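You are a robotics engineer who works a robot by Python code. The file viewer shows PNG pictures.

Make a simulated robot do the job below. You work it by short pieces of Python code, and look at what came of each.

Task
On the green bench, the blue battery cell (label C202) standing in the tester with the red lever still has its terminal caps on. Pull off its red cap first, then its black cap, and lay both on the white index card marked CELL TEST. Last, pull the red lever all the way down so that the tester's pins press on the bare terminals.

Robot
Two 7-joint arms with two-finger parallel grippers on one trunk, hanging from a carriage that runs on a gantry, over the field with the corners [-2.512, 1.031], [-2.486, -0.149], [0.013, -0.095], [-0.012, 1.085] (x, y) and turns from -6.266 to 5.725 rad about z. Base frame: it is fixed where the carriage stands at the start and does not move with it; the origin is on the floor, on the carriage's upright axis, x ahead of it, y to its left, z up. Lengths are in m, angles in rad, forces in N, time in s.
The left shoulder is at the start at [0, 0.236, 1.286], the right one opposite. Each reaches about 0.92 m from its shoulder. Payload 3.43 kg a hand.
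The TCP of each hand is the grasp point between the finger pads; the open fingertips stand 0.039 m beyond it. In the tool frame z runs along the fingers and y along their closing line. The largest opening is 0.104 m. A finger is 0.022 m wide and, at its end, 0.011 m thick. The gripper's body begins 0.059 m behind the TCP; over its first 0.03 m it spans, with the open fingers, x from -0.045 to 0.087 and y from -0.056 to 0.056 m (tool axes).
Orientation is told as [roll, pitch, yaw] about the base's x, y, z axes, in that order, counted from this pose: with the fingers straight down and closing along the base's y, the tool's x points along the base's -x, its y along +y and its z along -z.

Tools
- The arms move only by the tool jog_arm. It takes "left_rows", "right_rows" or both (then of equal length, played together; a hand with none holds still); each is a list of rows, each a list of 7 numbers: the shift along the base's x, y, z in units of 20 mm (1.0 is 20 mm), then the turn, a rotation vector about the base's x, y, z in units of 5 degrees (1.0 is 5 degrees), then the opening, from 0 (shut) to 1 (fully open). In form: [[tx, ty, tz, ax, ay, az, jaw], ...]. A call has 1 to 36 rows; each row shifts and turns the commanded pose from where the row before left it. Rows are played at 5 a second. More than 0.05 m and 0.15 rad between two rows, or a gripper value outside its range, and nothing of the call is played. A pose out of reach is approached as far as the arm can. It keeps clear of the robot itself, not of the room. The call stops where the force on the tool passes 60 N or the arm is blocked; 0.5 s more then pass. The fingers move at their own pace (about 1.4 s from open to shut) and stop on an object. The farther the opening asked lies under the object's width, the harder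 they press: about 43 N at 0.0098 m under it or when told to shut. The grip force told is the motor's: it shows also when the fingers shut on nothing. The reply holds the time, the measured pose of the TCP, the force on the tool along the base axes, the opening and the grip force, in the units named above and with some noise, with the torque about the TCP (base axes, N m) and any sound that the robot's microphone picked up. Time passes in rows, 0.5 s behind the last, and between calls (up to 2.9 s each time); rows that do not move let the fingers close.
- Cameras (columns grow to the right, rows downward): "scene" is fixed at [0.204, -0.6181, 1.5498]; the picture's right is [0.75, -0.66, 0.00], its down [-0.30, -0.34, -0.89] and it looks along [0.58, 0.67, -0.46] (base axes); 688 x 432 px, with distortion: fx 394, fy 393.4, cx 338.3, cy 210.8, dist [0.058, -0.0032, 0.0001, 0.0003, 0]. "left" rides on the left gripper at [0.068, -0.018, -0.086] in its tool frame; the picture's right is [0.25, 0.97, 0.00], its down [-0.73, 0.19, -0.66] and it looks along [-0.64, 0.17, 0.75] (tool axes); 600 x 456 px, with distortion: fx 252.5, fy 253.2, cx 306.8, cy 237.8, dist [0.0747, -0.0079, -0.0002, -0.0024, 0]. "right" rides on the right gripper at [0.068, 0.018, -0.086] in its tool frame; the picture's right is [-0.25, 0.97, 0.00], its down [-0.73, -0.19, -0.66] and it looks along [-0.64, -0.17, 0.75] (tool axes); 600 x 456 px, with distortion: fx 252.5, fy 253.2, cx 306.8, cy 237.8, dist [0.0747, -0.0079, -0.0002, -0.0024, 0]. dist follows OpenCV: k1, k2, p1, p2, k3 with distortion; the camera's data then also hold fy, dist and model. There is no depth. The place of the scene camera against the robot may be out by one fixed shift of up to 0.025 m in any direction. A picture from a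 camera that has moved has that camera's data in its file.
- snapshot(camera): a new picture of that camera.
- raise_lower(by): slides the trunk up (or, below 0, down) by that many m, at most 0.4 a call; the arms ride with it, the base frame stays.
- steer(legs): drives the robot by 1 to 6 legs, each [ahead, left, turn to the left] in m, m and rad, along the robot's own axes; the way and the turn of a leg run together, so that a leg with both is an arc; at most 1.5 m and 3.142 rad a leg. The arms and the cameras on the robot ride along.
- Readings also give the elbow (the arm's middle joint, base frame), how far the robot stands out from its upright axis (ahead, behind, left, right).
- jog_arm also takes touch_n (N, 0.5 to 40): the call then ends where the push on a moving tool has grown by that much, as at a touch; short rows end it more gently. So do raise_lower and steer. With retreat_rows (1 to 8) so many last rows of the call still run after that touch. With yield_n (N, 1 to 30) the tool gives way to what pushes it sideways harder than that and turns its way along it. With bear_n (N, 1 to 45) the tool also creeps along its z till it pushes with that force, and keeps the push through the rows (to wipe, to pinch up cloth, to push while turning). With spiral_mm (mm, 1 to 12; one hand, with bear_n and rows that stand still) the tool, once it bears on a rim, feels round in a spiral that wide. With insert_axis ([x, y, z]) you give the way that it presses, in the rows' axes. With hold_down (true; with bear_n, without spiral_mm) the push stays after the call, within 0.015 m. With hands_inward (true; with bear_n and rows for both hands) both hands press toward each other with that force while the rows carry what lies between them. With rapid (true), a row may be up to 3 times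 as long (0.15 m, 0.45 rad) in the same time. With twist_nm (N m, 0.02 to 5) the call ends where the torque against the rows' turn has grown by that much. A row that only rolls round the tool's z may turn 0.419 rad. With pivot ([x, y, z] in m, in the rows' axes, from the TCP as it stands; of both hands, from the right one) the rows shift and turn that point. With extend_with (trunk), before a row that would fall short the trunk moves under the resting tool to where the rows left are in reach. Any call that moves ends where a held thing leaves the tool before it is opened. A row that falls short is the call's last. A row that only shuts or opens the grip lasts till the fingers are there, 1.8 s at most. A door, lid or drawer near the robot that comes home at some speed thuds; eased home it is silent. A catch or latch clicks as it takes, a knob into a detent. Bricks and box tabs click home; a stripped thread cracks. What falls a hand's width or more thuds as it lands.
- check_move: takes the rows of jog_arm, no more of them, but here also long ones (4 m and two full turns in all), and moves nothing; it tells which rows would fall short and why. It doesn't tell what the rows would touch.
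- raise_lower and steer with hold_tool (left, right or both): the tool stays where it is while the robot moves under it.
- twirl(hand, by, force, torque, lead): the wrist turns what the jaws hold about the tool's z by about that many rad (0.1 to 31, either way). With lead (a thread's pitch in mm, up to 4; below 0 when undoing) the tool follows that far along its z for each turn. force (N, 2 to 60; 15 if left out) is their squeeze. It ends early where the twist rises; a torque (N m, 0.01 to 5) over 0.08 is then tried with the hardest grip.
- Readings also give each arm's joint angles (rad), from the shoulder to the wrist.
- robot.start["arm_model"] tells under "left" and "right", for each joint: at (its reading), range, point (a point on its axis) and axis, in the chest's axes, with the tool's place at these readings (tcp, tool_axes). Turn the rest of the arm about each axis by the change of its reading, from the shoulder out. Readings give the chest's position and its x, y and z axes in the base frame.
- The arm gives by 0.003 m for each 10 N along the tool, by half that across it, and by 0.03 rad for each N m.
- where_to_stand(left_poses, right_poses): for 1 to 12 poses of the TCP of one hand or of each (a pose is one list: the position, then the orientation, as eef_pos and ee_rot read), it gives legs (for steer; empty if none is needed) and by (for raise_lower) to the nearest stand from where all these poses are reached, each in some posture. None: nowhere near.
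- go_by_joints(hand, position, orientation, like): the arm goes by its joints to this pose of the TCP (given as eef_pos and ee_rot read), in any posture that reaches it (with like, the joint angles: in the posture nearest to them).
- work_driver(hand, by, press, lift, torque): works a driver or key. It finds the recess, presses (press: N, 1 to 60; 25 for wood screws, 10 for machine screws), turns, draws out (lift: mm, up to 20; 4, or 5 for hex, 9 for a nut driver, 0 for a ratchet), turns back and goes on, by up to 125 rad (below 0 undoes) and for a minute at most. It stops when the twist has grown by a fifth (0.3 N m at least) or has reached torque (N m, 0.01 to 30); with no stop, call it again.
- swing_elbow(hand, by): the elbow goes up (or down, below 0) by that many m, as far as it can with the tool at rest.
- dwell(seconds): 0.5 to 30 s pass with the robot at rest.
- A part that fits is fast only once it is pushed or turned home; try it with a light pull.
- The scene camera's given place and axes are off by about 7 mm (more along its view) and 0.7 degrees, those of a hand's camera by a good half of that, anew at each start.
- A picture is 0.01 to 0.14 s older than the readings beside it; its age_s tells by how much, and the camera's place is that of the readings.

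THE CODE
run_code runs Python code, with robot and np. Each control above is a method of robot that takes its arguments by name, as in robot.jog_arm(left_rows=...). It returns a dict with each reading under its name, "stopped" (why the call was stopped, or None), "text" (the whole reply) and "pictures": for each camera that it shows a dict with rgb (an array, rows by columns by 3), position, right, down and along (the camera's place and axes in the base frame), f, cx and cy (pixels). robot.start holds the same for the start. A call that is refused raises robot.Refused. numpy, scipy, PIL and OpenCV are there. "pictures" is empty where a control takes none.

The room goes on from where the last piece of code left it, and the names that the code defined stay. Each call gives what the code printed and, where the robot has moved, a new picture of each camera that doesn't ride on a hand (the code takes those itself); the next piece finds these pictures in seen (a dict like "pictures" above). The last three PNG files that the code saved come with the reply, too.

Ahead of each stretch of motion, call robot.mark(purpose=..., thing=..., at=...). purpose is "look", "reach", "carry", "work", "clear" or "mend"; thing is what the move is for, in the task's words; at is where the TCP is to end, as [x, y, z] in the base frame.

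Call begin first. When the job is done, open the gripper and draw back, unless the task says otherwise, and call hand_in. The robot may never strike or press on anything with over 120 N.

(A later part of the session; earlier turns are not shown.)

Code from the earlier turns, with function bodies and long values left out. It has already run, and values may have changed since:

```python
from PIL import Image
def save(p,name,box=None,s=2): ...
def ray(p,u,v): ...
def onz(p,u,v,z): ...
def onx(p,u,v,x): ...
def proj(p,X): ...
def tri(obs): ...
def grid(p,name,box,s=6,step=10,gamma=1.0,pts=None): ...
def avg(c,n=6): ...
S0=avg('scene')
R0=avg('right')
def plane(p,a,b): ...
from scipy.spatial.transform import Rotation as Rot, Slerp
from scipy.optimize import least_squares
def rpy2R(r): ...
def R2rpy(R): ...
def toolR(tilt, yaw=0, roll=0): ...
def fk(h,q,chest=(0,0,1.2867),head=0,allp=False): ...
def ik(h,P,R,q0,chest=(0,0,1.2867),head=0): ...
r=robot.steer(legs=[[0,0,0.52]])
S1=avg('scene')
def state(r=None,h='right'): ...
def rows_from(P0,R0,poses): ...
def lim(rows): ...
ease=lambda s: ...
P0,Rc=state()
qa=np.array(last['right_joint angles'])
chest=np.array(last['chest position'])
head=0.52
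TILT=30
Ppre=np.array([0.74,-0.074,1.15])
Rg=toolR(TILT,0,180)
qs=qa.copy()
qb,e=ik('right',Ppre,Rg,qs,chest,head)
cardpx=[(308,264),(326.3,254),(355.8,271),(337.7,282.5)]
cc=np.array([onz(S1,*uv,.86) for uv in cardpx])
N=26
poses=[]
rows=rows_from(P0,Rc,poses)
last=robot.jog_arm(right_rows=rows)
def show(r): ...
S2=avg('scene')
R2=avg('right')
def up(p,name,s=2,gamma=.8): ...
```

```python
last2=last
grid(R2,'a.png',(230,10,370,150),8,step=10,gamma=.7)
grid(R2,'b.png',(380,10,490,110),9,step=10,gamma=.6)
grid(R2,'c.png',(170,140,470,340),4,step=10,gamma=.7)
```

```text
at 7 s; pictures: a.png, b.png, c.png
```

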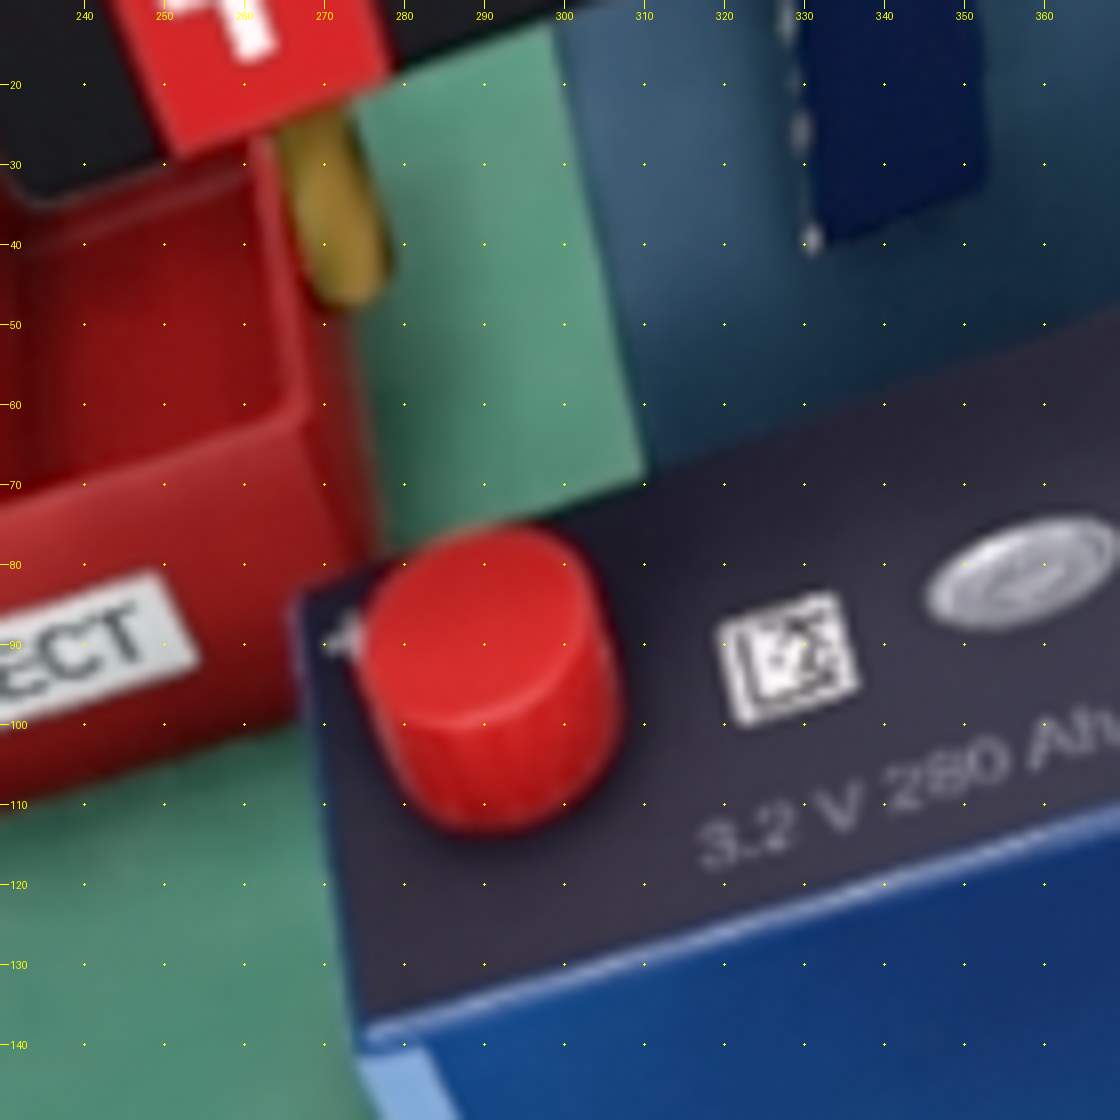

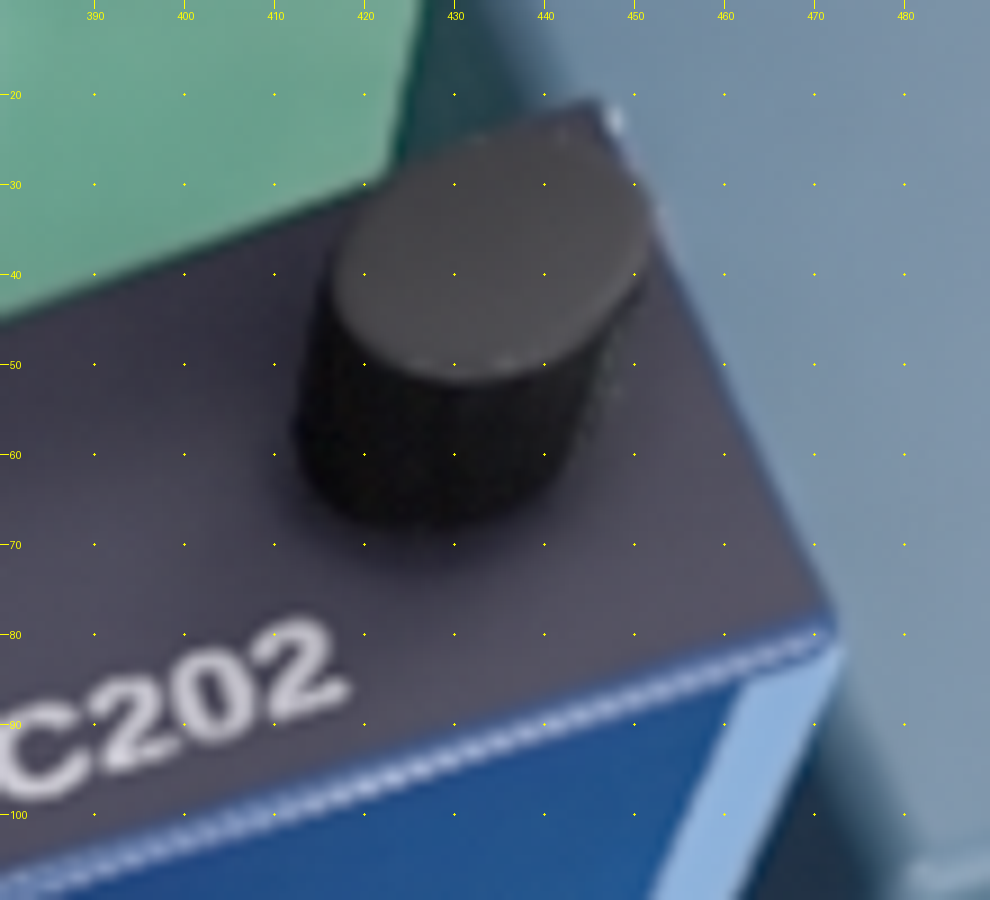

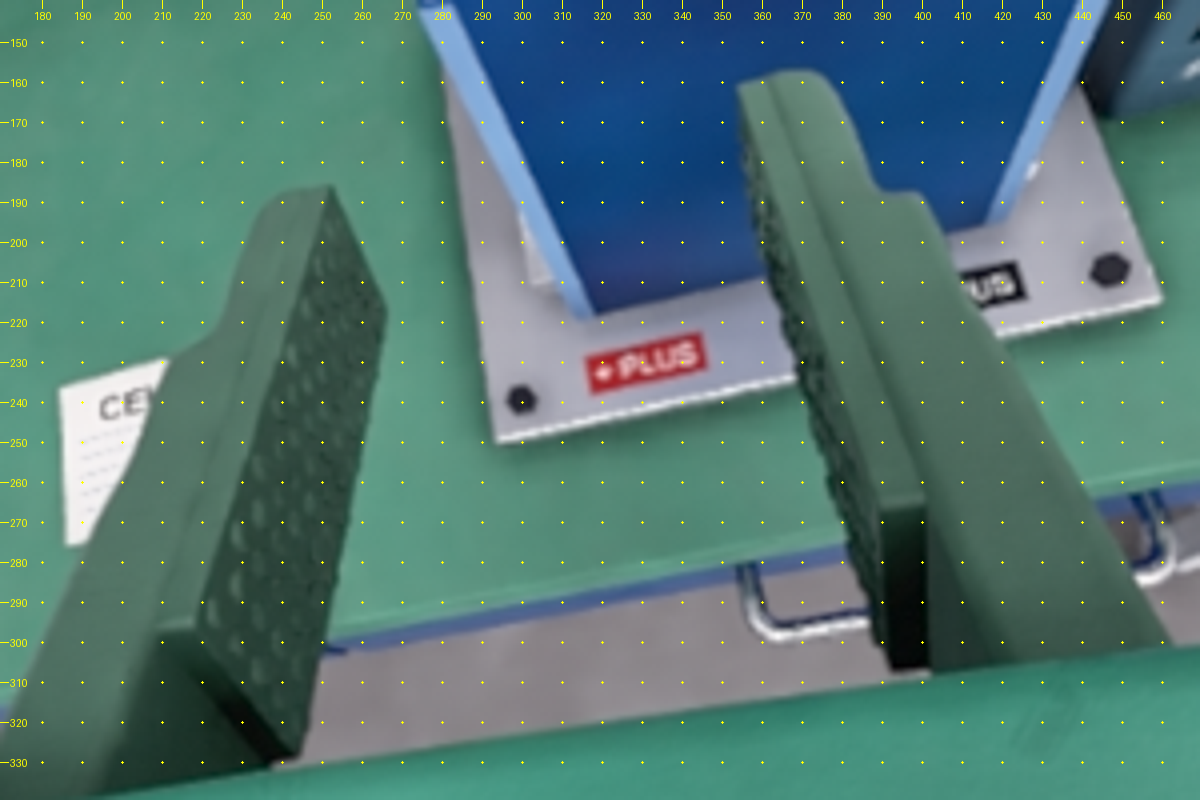

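```python
grid(S2,'a.png',(320,185,420,255),12,step=10,gamma=.7)
grid(S2,'b.png',(385,165,475,265),11,step=10,gamma=.6)
grid(R0,'c.png',(130,120,500,340),3.5,step=10,gamma=.6)
```

```text
at 7 s; pictures: a.png, b.png, c.png
```

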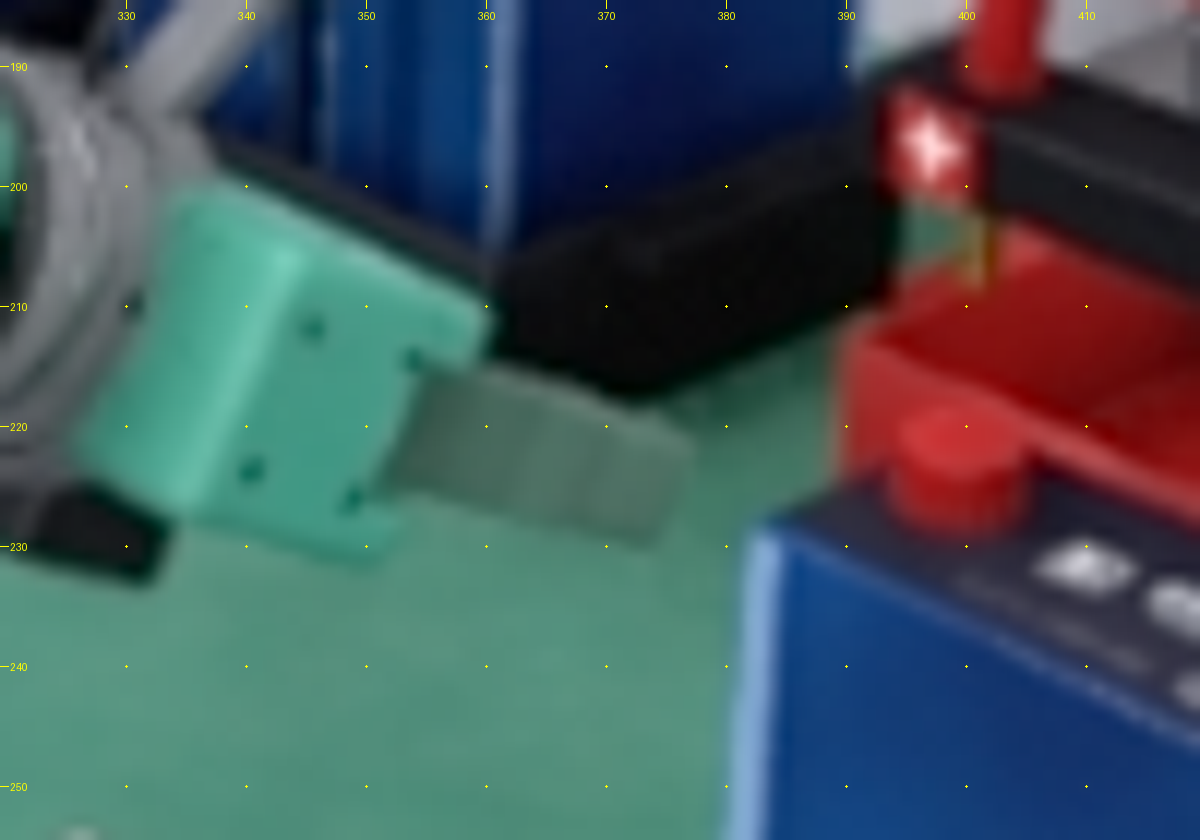

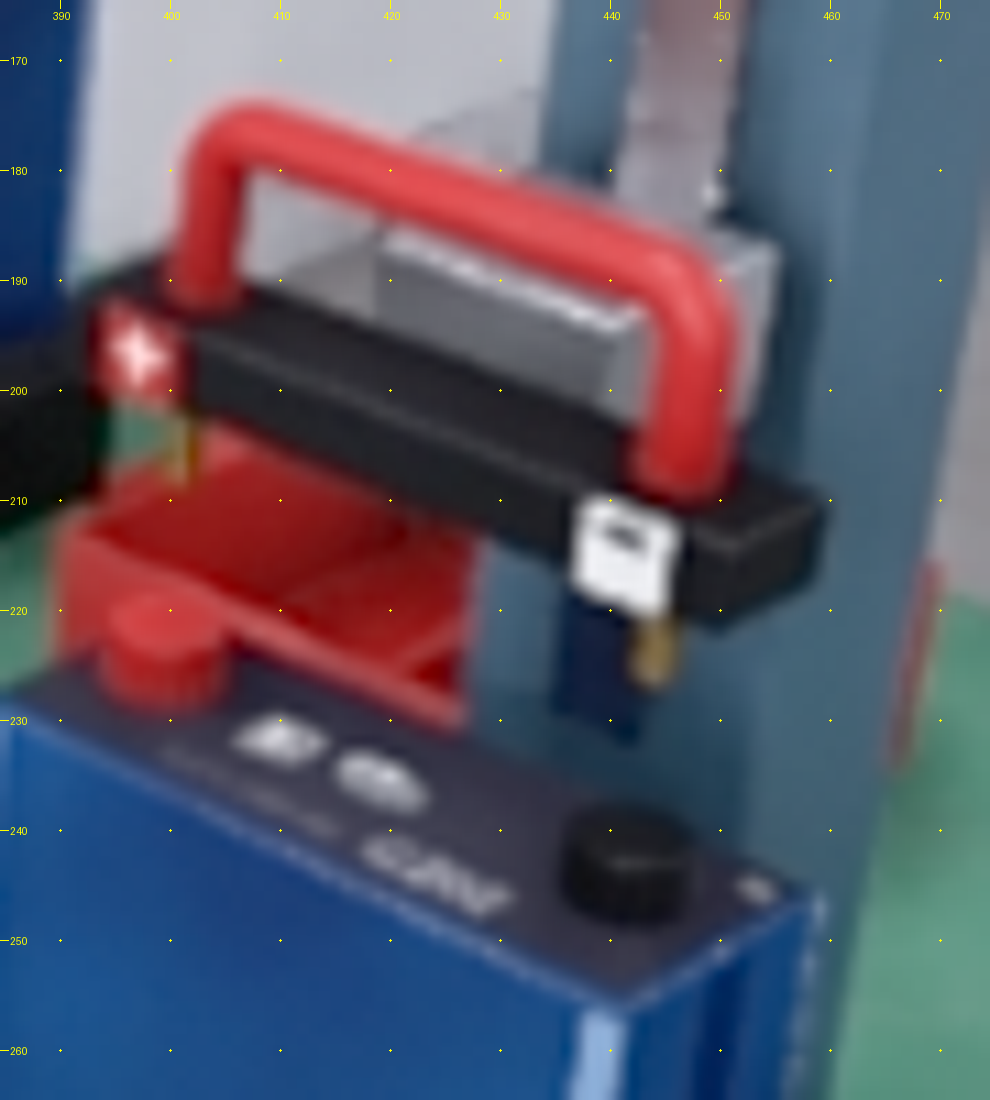

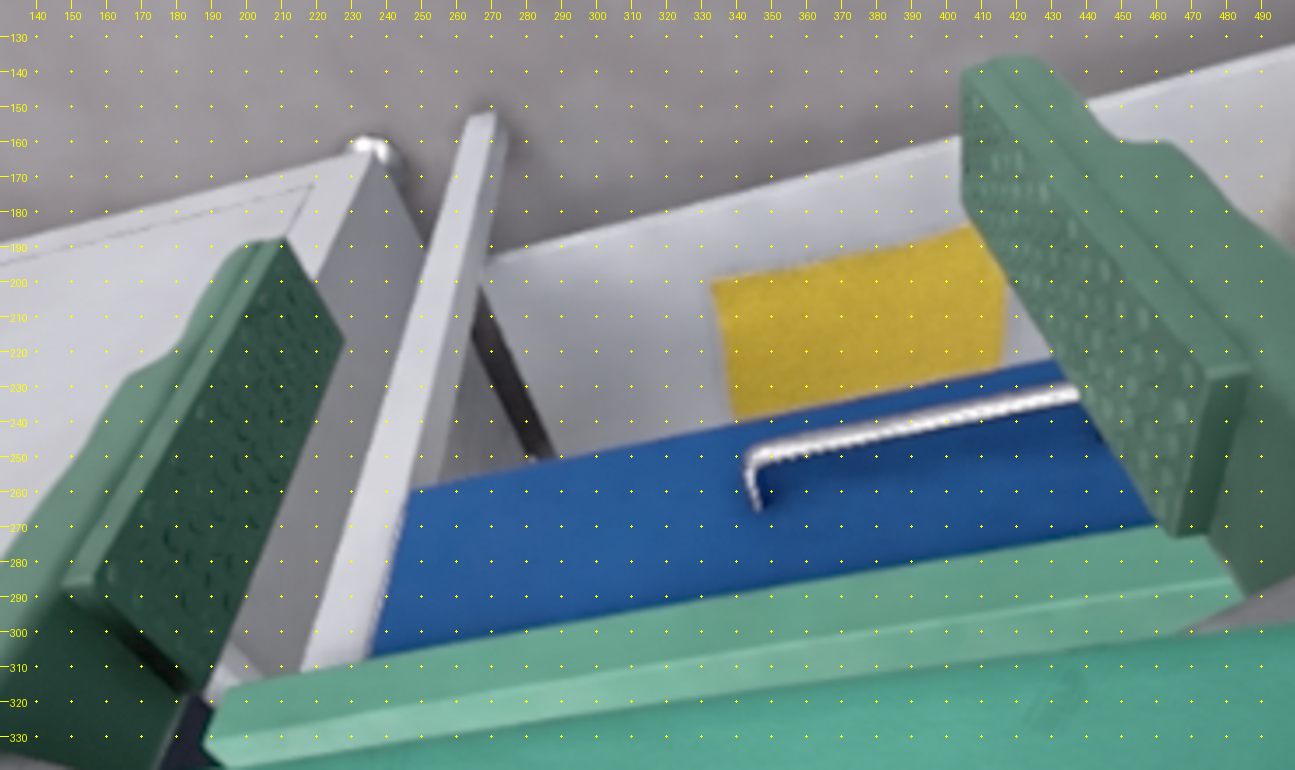

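```python
def toolcam(p,P,R):
    q=dict(p);q['position']=R.T@(np.array(p['position'])-P)
    for k in ['right','down','along']:q[k]=R.T@np.array(p[k])
    return q
P2,Rt2=state(last2)
TC=toolcam(R2,P2,Rt2);print({k:TC[k] for k in ['position','right','down','along']})
def ony(p,u,v,y):
    o,d=ray(p,u,v); return o+d*(y-o[1])/d[1]
pad={0.104:[(-1,1,1,210.5,187),(-1,-1,1,228,217),(-1,1,0,156.5,285),(-1,-1,0,186,317),(1,1,1,404,140),(1,-1,1,404,178),(1,1,0,475,226),(1,-1,0,464,273)],
0.0519:[(-1,1,1,252,185.5),(-1,-1,1,266.3,216.5),(-1,1,0,218,295),(-1,-1,0,244.5,328.5),(1,1,1,353.8,161),(1,1,0,389,266),(1,-1,0,390,307)]}
for w,l in pad.items():
    for sy,sx,tip,u,v in l: print(w,sy,sx,tip,ony(TC,u,v,sy*w/2))
cor=dict(redtop=((399.7,221.2),(289,87.5)),blacktop=((441.7,240.5),(434,38.5)),cFL=((382.3,228.3),(274,138.8)),cFR=((440,256.3),(473,80.5)),cBR=((459.3,246),(446.5,20.3)),
 qr=((410,231.7),(328,92)),vent=((419.2,235.5),(357.5,81.2)),pin=((401,208),(273,44.5)),
 boltL=((362.5,292),(300,239)),boltR=((433.5,339.3),(447,206.7)),plL=((354.8,293),(293,250)),plR=((434.5,347.3),(460,214.5)),
 card0=((308,264),(185.8,276)),card1=((326.3,254),(184,236.5)),plus=((397,196.7),(258,6.5)))
for n,(a,b) in cor.items(): print(n,*tri([(S2,*a),(R2,*b)]))
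```

```text
{'position': array([ 0.0678,  0.0174, -0.087 ]), 'right': array([-0.2519,  0.9677,  0.0006]), 'down': array([-0.7294, -0.1895, -0.6572]), 'along': array([-0.6359, -0.166 ,  0.7536])}
0.104 -1 1 1 [ 0.0117 -0.052   0.0376]
0.104 -1 -1 1 [-0.0092 -0.052   0.0375]
0.104 -1 1 0 [ 0.0109 -0.052  -0.0291]
0.104 -1 -1 0 [-0.0084 -0.052  -0.0302]
0.104 1 1 1 [0.0098 0.052  0.0407]
0.104 1 -1 1 [-0.0112  0.052   0.0405]
0.104 1 1 0 [ 0.0114  0.052  -0.0294]
0.104 1 -1 0 [-0.0097  0.052  -0.029 ]
0.0519 -1 1 1 [ 0.0119 -0.026   0.0277]
0.0519 -1 -1 1 [-0.0082 -0.026   0.0279]
0.0519 -1 1 0 [ 0.0111 -0.026  -0.0386]
0.0519 -1 -1 0 [-0.0093 -0.026  -0.0387]
0.0519 1 1 1 [0.0109 0.026  0.0298]
0.0519 1 1 0 [ 0.0135  0.026  -0.0407]
0.0519 1 -1 0 [-0.012   0.026  -0.0368]
redtop [ 0.8975 -0.0629  1.0787] [0.007689473718217968, 0.007689473718217854]
blacktop [ 0.9018 -0.1853  1.0766] [0.0070174096860614495, 0.007017409686061244]
cFL [ 0.8675 -0.0359  1.0568] [0.008683569897170708, 0.008683569897170593]
cFR [ 0.8668 -0.2091  1.0597] [0.00697488587266002, 0.006974885872660407]
cBR [ 0.9393 -0.2096  1.058 ] [0.0069920723375779745, 0.006992072337578205]
qr [ 0.8999 -0.0958  1.0611] [0.0072415168012095535, 0.007241516801209288]
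vent [ 0.9005 -0.1235  1.0624] [0.007063132179287873, 0.007063132179287737]
pin [ 0.8959 -0.063   1.1169] [0.007160704229040351, 0.007160704229040019]
boltL [ 0.8421 -0.0003  0.8398] [0.008235930809545246, 0.008235930809544944]
boltR [ 0.8423 -0.2404  0.8489] [0.00845697426337559, 0.008456974263375619]
plL [0.8275 0.0163 0.8331] [0.007645378911568547, 0.007645378911568407]
plR [ 0.8272 -0.2551  0.845 ] [0.008506164667406883, 0.008506164667406748]
card0 [0.829  0.2452 0.8082] [0.004210150893049827, 0.004210150893049991]
card1 [0.9156 0.2553 0.8049] [0.005014564974353022, 0.005014564974352741]
plus [ 0.8717 -0.066   1.1551] [0.005658343804843986, 0.0056583438048435596]
at 7 s; pictures: none, as the robot has not moved
```

```python
def adj(p,d):
    # d: shift and small turn in the camera's own axes
    q=dict(p);A=np.array([p['right'],p['down'],p['along']]).T
    q['position']=np.array(p['position'])+A@d[:3]
    B=A@Rot.from_rotvec(d[3:6]).as_matrix()
    q['right'],q['down'],q['along']=B.T
    return q
TCn=dict(TC);TCn['position']=np.array([0.068,0.018,-0.086])
st0=robot.start
r1=r
def tipP(r,h,sy):
    P,R=state(r,h);return P+R@np.array([0,sy*(0.052+0.005),0.039])
known=[(tipP(st0,'left',-1),(219.5,312.5)),(tipP(st0,'left',1),(196.5,287.5)),(tipP(st0,'right',1),(297,391)),
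       (tipP(r1,'right',-1),(289,314.5)),(tipP(r1,'right',1),(242.3,303))]
for X,uv in known: print(proj(S0,X),uv)
def box(r,h,w,zt):
    P,R=state(r,h);return [P+R@np.array([sx*.0105,sy*(w/2+t),zt]) for sx in(-1,1) for sy in(-1,1) for t in (0,.010)]
obs={n:[('S',S2,a),('H',R2,b)] for n,(a,b) in cor.items()}
obs['hfoot']=[('S',S0,(421.5,396.8)),('H',R0,(346.5,265))]
obs['cBL']=[('H',R2,(265.7,84))]
obs['card2']=[('S',S1,cardpx[2])];obs['card3']=[('S',S1,cardpx[3])]
init=dict(cBL=[.92,-.05,1.06],card2=[.87,.07,.85],card3=[.79,.06,.85])
def solve(verbose=True):
    names=list(obs);ws=list(pad)
    X0=np.array([init[n] if n in init else tri([(p,*uv) for _,p,uv in obs[n]])[0] for n in names])
    nw=len(ws)
    def unpack(x): return x[:6],x[6:12],x[12],x[13],dict(zip(ws,x[14:14+nw])),dict(zip(names,x[14+nw:].reshape(-1,3)))
    def f(x):
        ds,dh,hw,L,zt,X=unpack(x);res=[ds[:3]/.014,ds[3:]/.008,dh[:3]/.003,dh[3:]/.005,[(zt[0.104]-.039)/.0007,(hw-.0105)/.001]]
        for w,l in pad.items():
            pts=[[sx*hw,sy*w/2,zt[w]-(0 if tip else L)] for sy,sx,tip,u,v in l]
            res.append(((proj(adj(TCn,dh),pts)-np.array(l)[:,3:])/1.2).ravel())
        res.append(((proj(adj(S0,ds),[k[0] for k in known])-np.array([k[1] for k in known]))/1.0).ravel())
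        for n in names:
            for t,p,uv in obs[n]:
                res.append((proj(adj(p,ds if t=='S' else dh),X[n])[0]-uv)/(.5 if t=='S' else 1.0))
        zc=[X[n][2] for n in ['cFL','cFR','cBR','cBL','qr']];res.append((zc-np.mean(zc))/.0008)
        zc=[X['card%d'%i][2] for i in range(4)];res.append((zc-np.mean(zc))/.0003)
        res.append([(X['redtop'][2]-X['blacktop'][2])/.0005,(X['boltL'][2]-X['boltR'][2])/.0005,(X['plL'][2]-X['plR'][2])/.0005,(X['plL'][2]-zc[0]-.012)/.004])
        res.append((X['cFL']+X['cBR']-X['cFR']-X['cBL'])/.001)
        res.append([(np.linalg.norm(X['card0']-X['card3'])-.127)/.002,(np.linalg.norm(X['redtop']-X['blacktop'])-.123)/.002])
        return np.concatenate([np.ravel(a) for a in res])
    x0=np.r_[np.zeros(12),.0105,.068,[.03]*nw,X0.ravel()]
    s=least_squares(f,x0,x_scale=0.001,loss='soft_l1',f_scale=2)
    out=unpack(s.x);cov=np.linalg.inv(s.jac.T@s.jac);sd=unpack(np.sqrt(np.diag(cov)))
    if verbose:
        print('rms',np.sqrt(np.mean(s.fun**2)),np.abs(s.fun).max());print(out[:5])
        for n in names:print(n,out[5][n],sd[5][n])
    return out
ds,dh,hw,Lp,zt,X=solve()
grid(adj(S2,ds),'a.png',(320,185,420,255),10,step=10,gamma=.7,pts=box(last2,'right',.0519,zt[.0519]))
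grid(adj(S1,ds),'b.png',(80,240,310,330),6,step=10,gamma=.7,pts=box(r1,'right',.104,.039)+box(r1,'left',.104,.039))
```

```text
[[227.6245 308.9287]] (219.5, 312.5)
[[205.1375 284.5938]] (196.5, 287.5)
[[305.1082 383.2711]] (297, 391)
[[296.3824 309.0238]] (289, 314.5)
[[250.636  298.0577]] (242.3, 303)
rms 0.4213819785335391 1.3240531347652271
(array([ 0.0082, -0.0012,  0.0144,  0.0068,  0.0046, -0.0068]), array([-0.0008,  0.0013,  0.0006,  0.0013,  0.0054,  0.0001]), np.float64(0.010255800174162676), np.float64(0.06767275018704655), {0.104: np.float64(0.038974152162997676), 0.0519: np.float64(0.029714389205588578)})
redtop [ 0.9056 -0.0638  1.0801] [0.0024 0.001  0.0017]
blacktop [ 0.9072 -0.1871  1.0801] [0.0022 0.001  0.0016]
cFL [ 0.8702 -0.0394  1.0631] [0.0022 0.0011 0.0018]
cFR [ 0.8719 -0.2115  1.0633] [0.0018 0.0011 0.0017]
cBR [ 0.9428 -0.2109  1.063 ] [0.0023 0.0012 0.0017]
qr [ 0.9068 -0.0973  1.0632] [0.0024 0.001  0.0018]
vent [ 0.9063 -0.1253  1.0654] [0.0026 0.0009 0.0022]
pin [ 0.9088 -0.0617  1.1154] [0.0036 0.0011 0.0023]
boltL [ 0.8391 -0.011   0.8622] [0.0022 0.0019 0.0027]
boltR [ 0.844  -0.2415  0.8622] [0.002  0.0013 0.0026]
plL [0.8238 0.0036 0.8583] [0.0021 0.002  0.0026]
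plR [ 0.8292 -0.2558  0.8583] [0.002  0.0013 0.0026]
card0 [0.8184 0.2082 0.8474] [0.0028 0.004  0.0041]
card1 [0.8969 0.2154 0.8474] [0.0035 0.0042 0.0041]
plus [ 0.8877 -0.0632  1.1516] [0.0036 0.001  0.002 ]
hfoot [ 0.7805 -0.2697  0.7495] [0.0048 0.002  0.006 ]
cBL [ 0.9406 -0.0382  1.0628] [0.0028 0.0012 0.0018]
card2 [0.906  0.0864 0.8474] [0.0041 0.0041 0.0041]
card3 [0.8279 0.0804 0.8474] [0.0037 0.004  0.0041]
at 7 s; pictures: a.png, b.png
```

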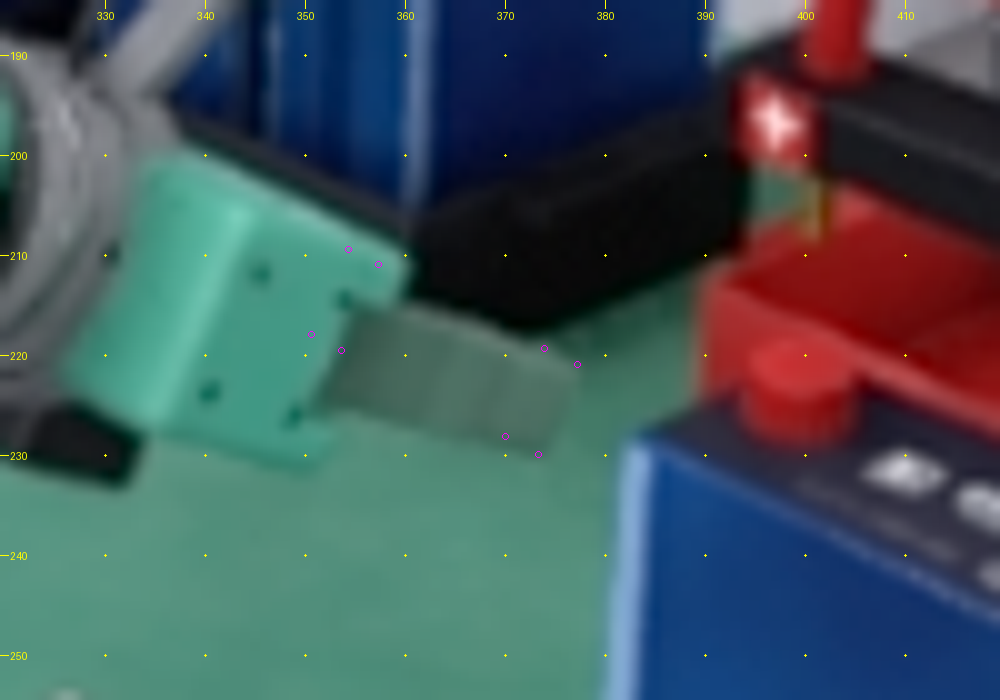

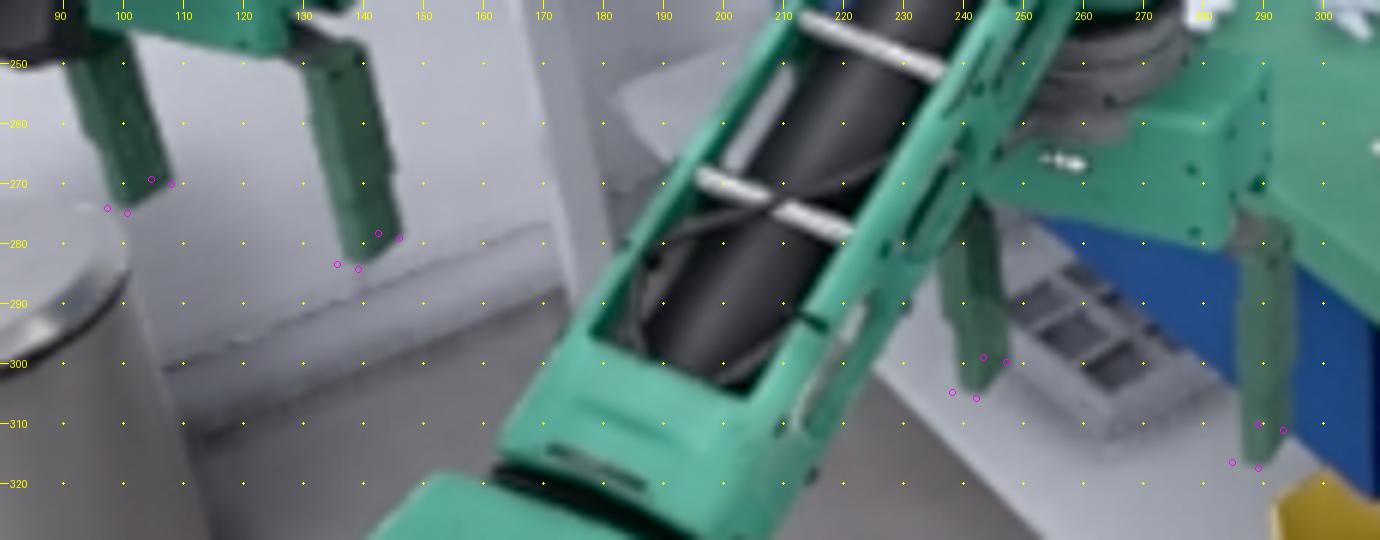

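```python
def line(P0,R0,w0,P1,R1,w1,N,e=ease):
    sl=Slerp([0,1],Rot.from_matrix([R0,R1]))
    return [(P0+(P1-P0)*e(i/N),sl(min(1,e(i/N))).as_matrix(),w0+(w1-w0)*min(1,1.5*i/N)) for i in range(1,N+1)]
Gr=np.array([0.8907,-0.0638,1.0896])
robot.mark(purpose='reach',thing='red cap',at=Gr.tolist())
cmd=(Ppre,Rg,0.052)
def go(poses,**kw):
    global last,cmd
    rows=rows_from(cmd[0],cmd[1],poses)
    last=robot.jog_arm(right_rows=rows,**kw);show(last);cmd=poses[-1]
    P,R=state();print('err',P-cmd[0],Rot.from_matrix(R@cmd[1].T).as_rotvec())
    return last
go(line(*cmd,Gr-0.03*Rg[:,2],Rg,0.040,8))
last3=last
S3=avg('scene');R3=avg('right')
grid(adj(R3,dh),'r.png',(0,0,600,456),2,step=50,gamma=.8,pts=list(X.values()))
grid(adj(R3,dh),'a.png',(220,90,420,340),4.5,step=10,gamma=.7,pts=list(X.values()))
grid(adj(S3,ds),'b.png',(340,170,460,260),9,step=10,gamma=.7,pts=box(last3,'right',.040,.0295))
```

```text
stopped None
t: 9.4
right_eef_pos: [0.8651, -0.0652, 1.1052]
right_ee_rot: [-0.001, 1.043, 3.138]
right_contact_force: [0.0, 0.4, 0.1]
right_ft_torque: [-0.04, 0.0, 0.01]
right_grip_width: 0.0404
right_finger_force: 0.1
right_joint angles: [0.274, 0.333, 0.838, 0.78, 2.58, 1.1, -0.012]
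right_elbow: [0.326, -0.1513, 1.1087]
right joints allow a turn about the tool's z of: [2.967, -3.142]
robot x, y, heading: [-0.0028, 0.002, 0.52]
chest position: [0.0007, 0.0001, 1.2888]
err [ 0.0004 -0.0014  0.0006] [ 0.0005  0.0042 -0.0027]
at 9 s; pictures: scene, r.png, a.png, b.png
```

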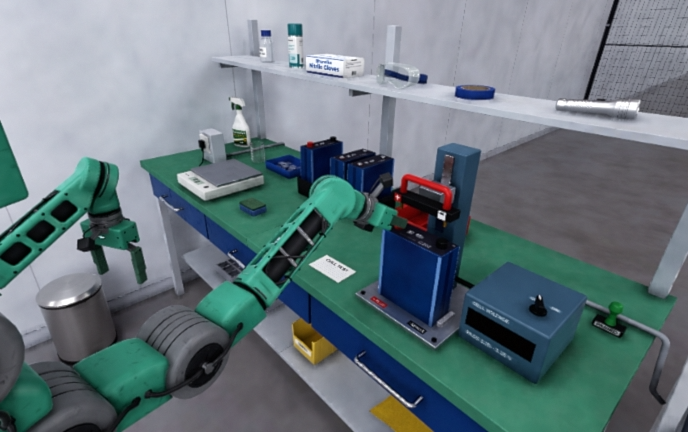

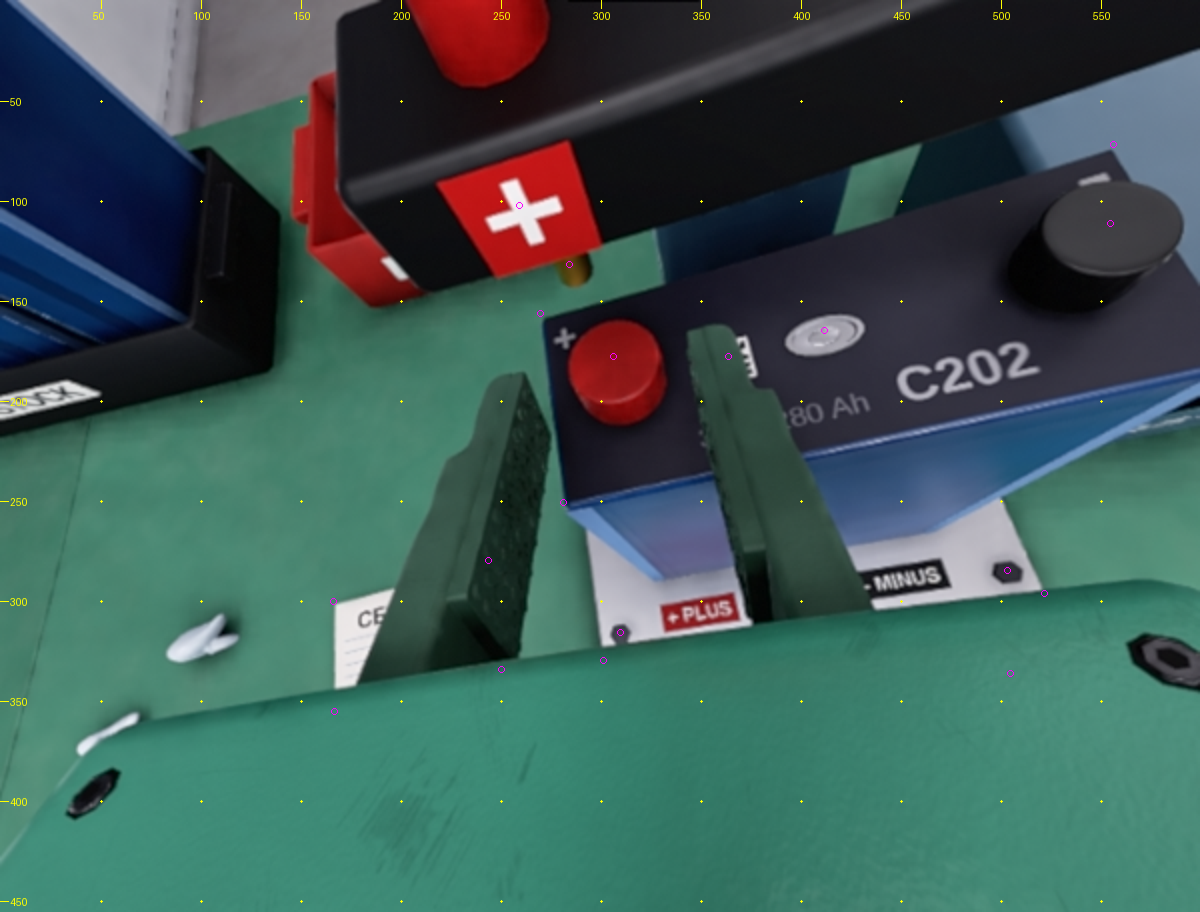

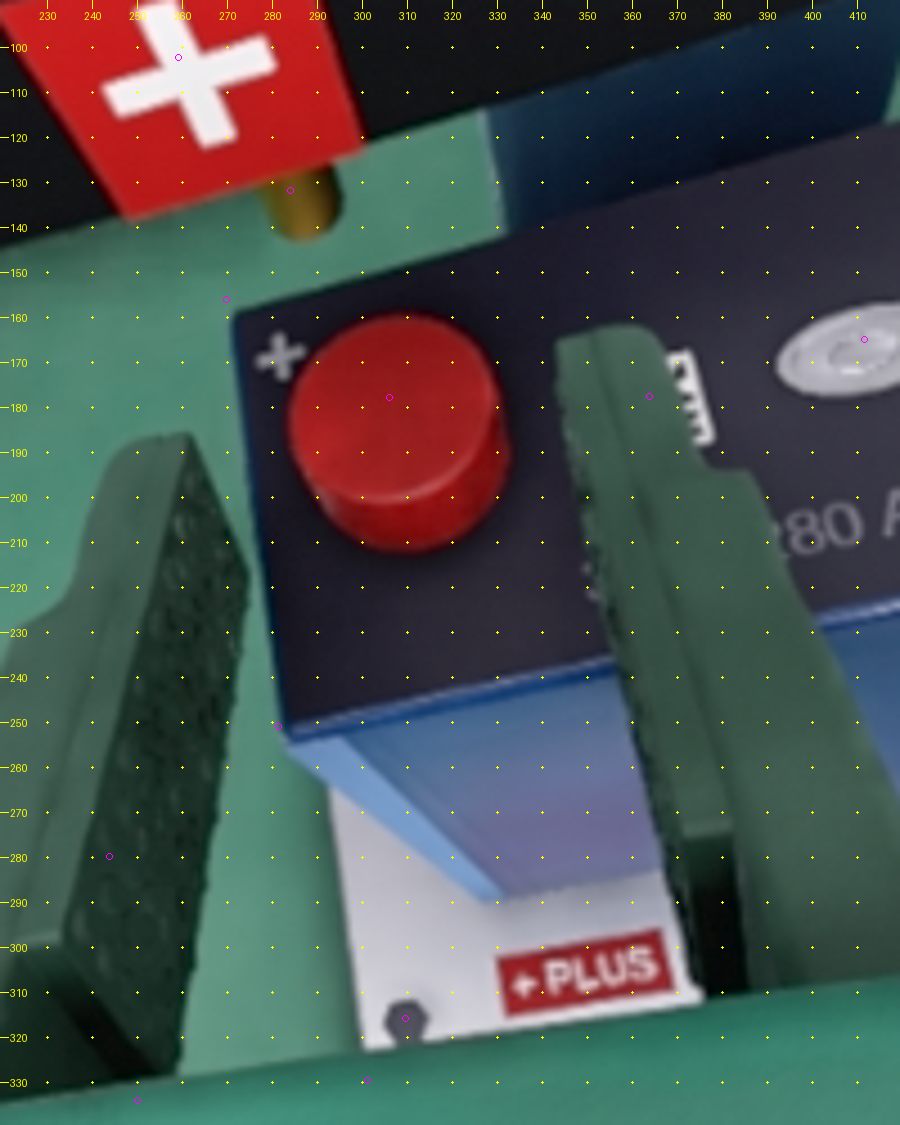

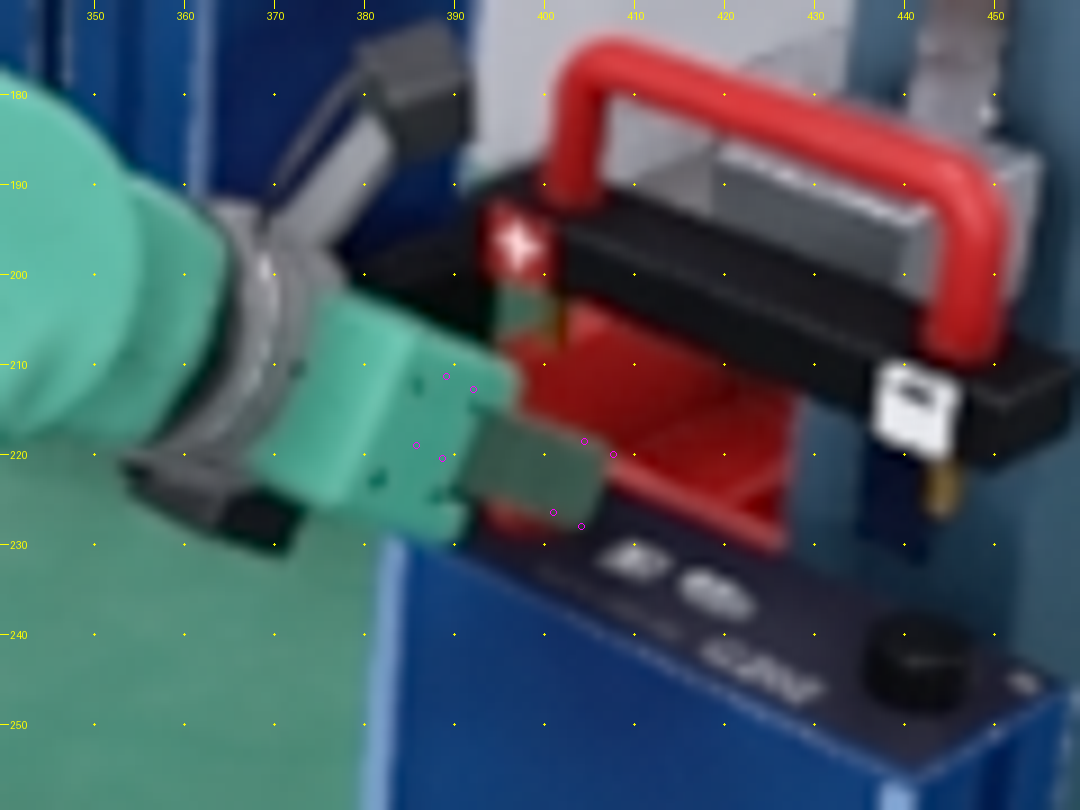

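```python
for n,uv in dict(redtop=(306.8,180),blacktop=(555,112.5),cFL=(283,253),cBL=(271,159),cBR=(556,74.5),vent=(411.5,167),pin=(287,135),plus=(261.8,106),boltL=(309.5,316.3),boltR=(503,285.7),card1=(167,301)).items():
    obs[n].append(('H',R3,uv))
pad[0.0404]=[(-1,1,1,261.5,185.3),(-1,-1,1,275,216.5),(-1,1,0,233.5,297),(-1,-1,0,258.5,330),(1,1,1,343,165.5),(1,1,0,371.5,274)]
ds,dh,hw,Lp,zt,X=solve()
p=adj(R3,dh);z=X['redtop'][2]
print('dia',np.linalg.norm(onz(p,283.7,183,z)-onz(p,330,177,z)),np.linalg.norm(onz(p,309,159,z)-onz(p,305,201,z)))
```

```text
rms 0.48698088578161935 2.363780086217939
(array([ 0.0077, -0.0012,  0.0168,  0.0062,  0.0046, -0.0072]), array([-0.0011,  0.0008,  0.001 , -0.0025,  0.0082,  0.0003]), np.float64(0.010235127863860308), np.float64(0.06725722532528144), {0.104: np.float64(0.03896420194863676), 0.0519: np.float64(0.02968817313197292), 0.0404: np.float64(0.027882791083397803)})
redtop [ 0.9041 -0.064   1.0801] [0.0011 0.0005 0.0011]
blacktop [ 0.9064 -0.1868  1.0801] [0.001  0.0007 0.0011]
cFL [ 0.8685 -0.0403  1.0633] [0.001  0.0006 0.0013]
cFR [ 0.8712 -0.2111  1.0634] [0.0013 0.0008 0.0012]
cBR [ 0.9412 -0.2102  1.0629] [0.0012 0.0008 0.0012]
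qr [ 0.9054 -0.0975  1.0633] [0.0017 0.0009 0.0013]
vent [ 0.9051 -0.125   1.0653] [0.0013 0.0006 0.0015]
pin [ 0.906  -0.0629  1.1161] [0.0018 0.0006 0.0017]
boltL [ 0.8376 -0.0116  0.8632] [0.0012 0.0013 0.0017]
boltR [ 0.8423 -0.2413  0.8632] [0.0012 0.001  0.0017]
plL [0.8221 0.0025 0.8596] [0.0018 0.0018 0.0021]
plR [ 0.8277 -0.2558  0.8596] [0.0016 0.0012 0.0021]
card0 [0.8165 0.2058 0.849 ] [0.0022 0.0032 0.0032]
card1 [0.8942 0.212  0.849 ] [0.002  0.0032 0.0032]
plus [ 0.8861 -0.0638  1.1516] [0.0017 0.0005 0.0014]
hfoot [ 0.7796 -0.2694  0.7511] [0.0046 0.0019 0.0055]
cBL [ 0.9379 -0.039   1.0629] [0.0013 0.0007 0.0013]
card2 [0.9036 0.0846 0.849 ] [0.0034 0.0036 0.0032]
card3 [0.8258 0.0783 0.849 ] [0.003  0.0033 0.0032]
dia 0.027440811236913564 0.027060928697864292
at 9 s; pictures: none, as the robot has not moved
```

```python
Gr=np.array([0.8915,-0.0632,1.0885])
robot.mark(purpose='reach',thing='red cap',at=Gr.tolist())
go(line(*cmd,Gr,Rg,0.040,7),touch_n=6)
if last['stopped'] is None:
    go([(Gr,Rg,0.018)])
    R4=avg('right',3);S4=avg('scene',3)
    grid(adj(R4,dh),'r.png',(0,0,600,456),2,step=50,gamma=.7,pts=list(X.values()))
    grid(adj(S4,ds),'b.png',(340,170,460,260),9,step=10,gamma=.7)
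```

```text
stopped None
t: 11.3
right_eef_pos: [0.891, -0.064, 1.0905]
right_ee_rot: [-0.001, 1.043, 3.138]
right_contact_force: [-0.3, 0.0, 2.5]
right_ft_torque: [-0.08, -0.03, -0.03]
right_grip_width: 0.0404
right_finger_force: 0.0
right_joint angles: [0.286, 0.454, 0.74, 0.686, 2.602, 1.011, 0.03]
right_elbow: [0.3458, -0.1505, 1.1198]
right joints allow a turn about the tool's z of: [2.967, -3.142]
robot x, y, heading: [-0.0028, 0.002, 0.52]
chest position: [0.0005, 0.0001, 1.2888]
err [-0.0005 -0.0008  0.002 ] [ 0.0005  0.0042 -0.0027]
stopped None
t: 12.4
right_eef_pos: [0.8909, -0.0651, 1.0871]
right_ee_rot: [-0.001, 1.046, 3.139]
right_contact_force: [0.4, 0.2, 0.8]
right_mean force: [-0.33, 0.1, 1.44]
right_ft_torque: [-0.02, -0.02, 0.0]
right_grip_width: 0.0269
right_finger_force: 32.8
right_joint angles: [0.286, 0.452, 0.738, 0.686, 2.601, 1.007, 0.031]
right_elbow: [0.3474, -0.1511, 1.1178]
right joints allow a turn about the tool's z of: [2.967, -3.142]
robot x, y, heading: [-0.0028, 0.002, 0.52]
chest position: [0.0007, 0.0001, 1.2888]
heard: pop
err [-0.0006 -0.0019 -0.0014] [ 0.0005  0.0012 -0.0017]
at 12 s; pictures: scene, r.png, b.png
```

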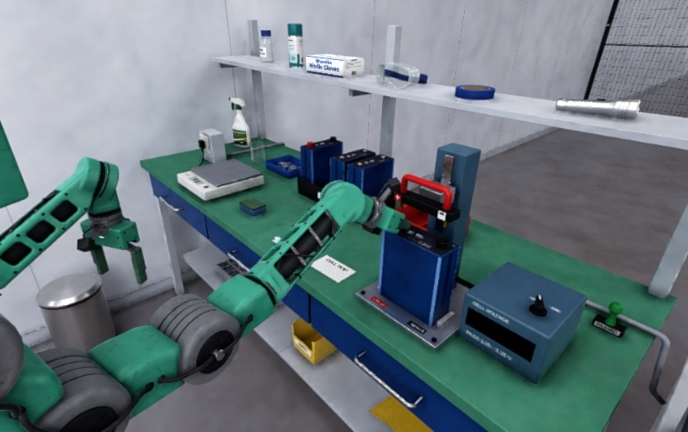

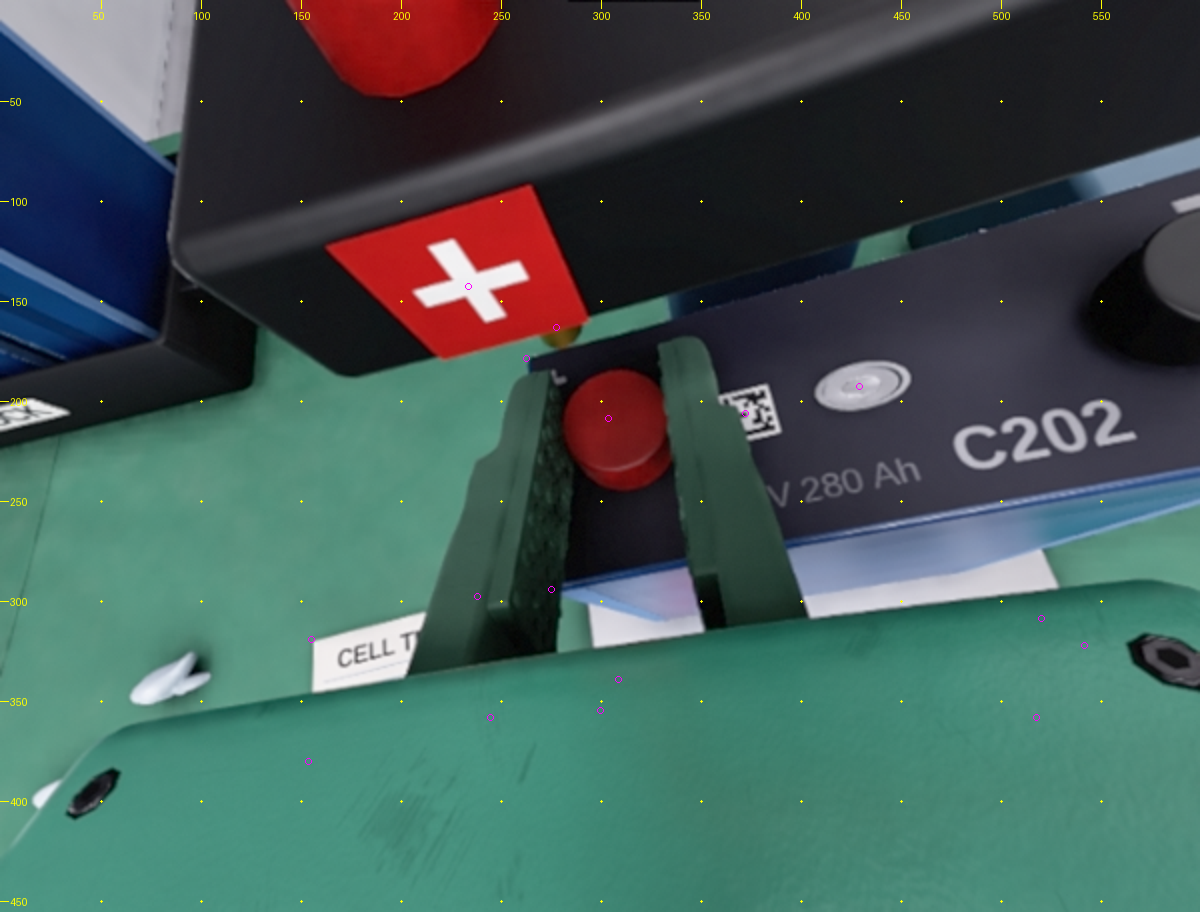

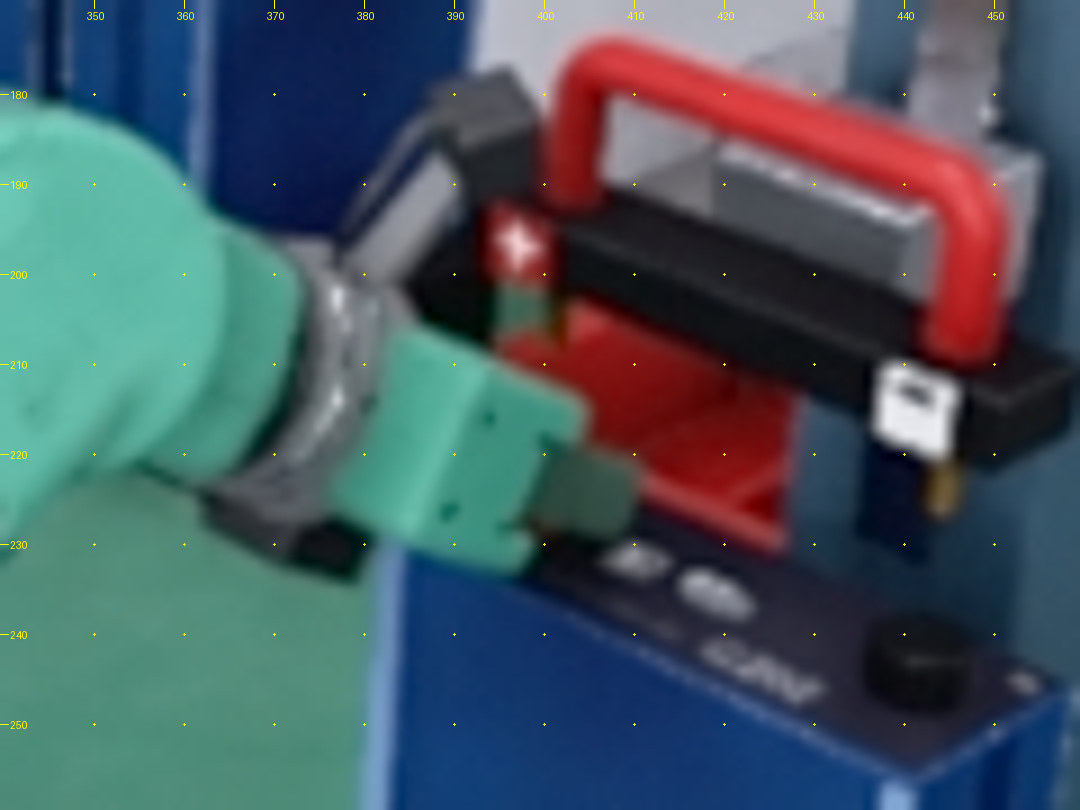

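```python
last4=last
Pl=Gr+[0,0,0.019]
robot.mark(purpose='work',thing='red cap',at=Pl.tolist())
go(line(*cmd,Pl,Rg,0.018,5))
last5=last
R5=avg('right',3);S5=avg('scene',3)
grid(adj(R5,dh),'r.png',(200,130,420,340),5,step=10,gamma=.6,pts=list(X.values()))
grid(adj(R4,dh),'a.png',(200,130,420,340),5,step=10,gamma=.6,pts=list(X.values()))
grid(adj(S5,ds),'b.png',(340,170,460,260),9,step=10,gamma=.6)
```

```text
stopped None
t: 13.7
right_eef_pos: [0.8923, -0.0655, 1.1083]
right_ee_rot: [0.0, 1.044, 3.135]
right_contact_force: [-0.4, 0.0, -0.3]
right_ft_torque: [-0.04, 0.01, 0.03]
right_grip_width: 0.0269
right_finger_force: 32.8
right_joint angles: [0.286, 0.471, 0.752, 0.684, 2.599, 1.045, 0.007]
right_elbow: [0.3513, -0.1494, 1.1267]
right joints allow a turn about the tool's z of: [2.967, -3.142]
robot x, y, heading: [-0.0028, 0.002, 0.52]
chest position: [0.0007, 0.0002, 1.2888]
err [ 0.0008 -0.0023  0.0008] [ 0.      0.0032 -0.0066]
at 14 s; pictures: scene, r.png, a.png, b.png
```

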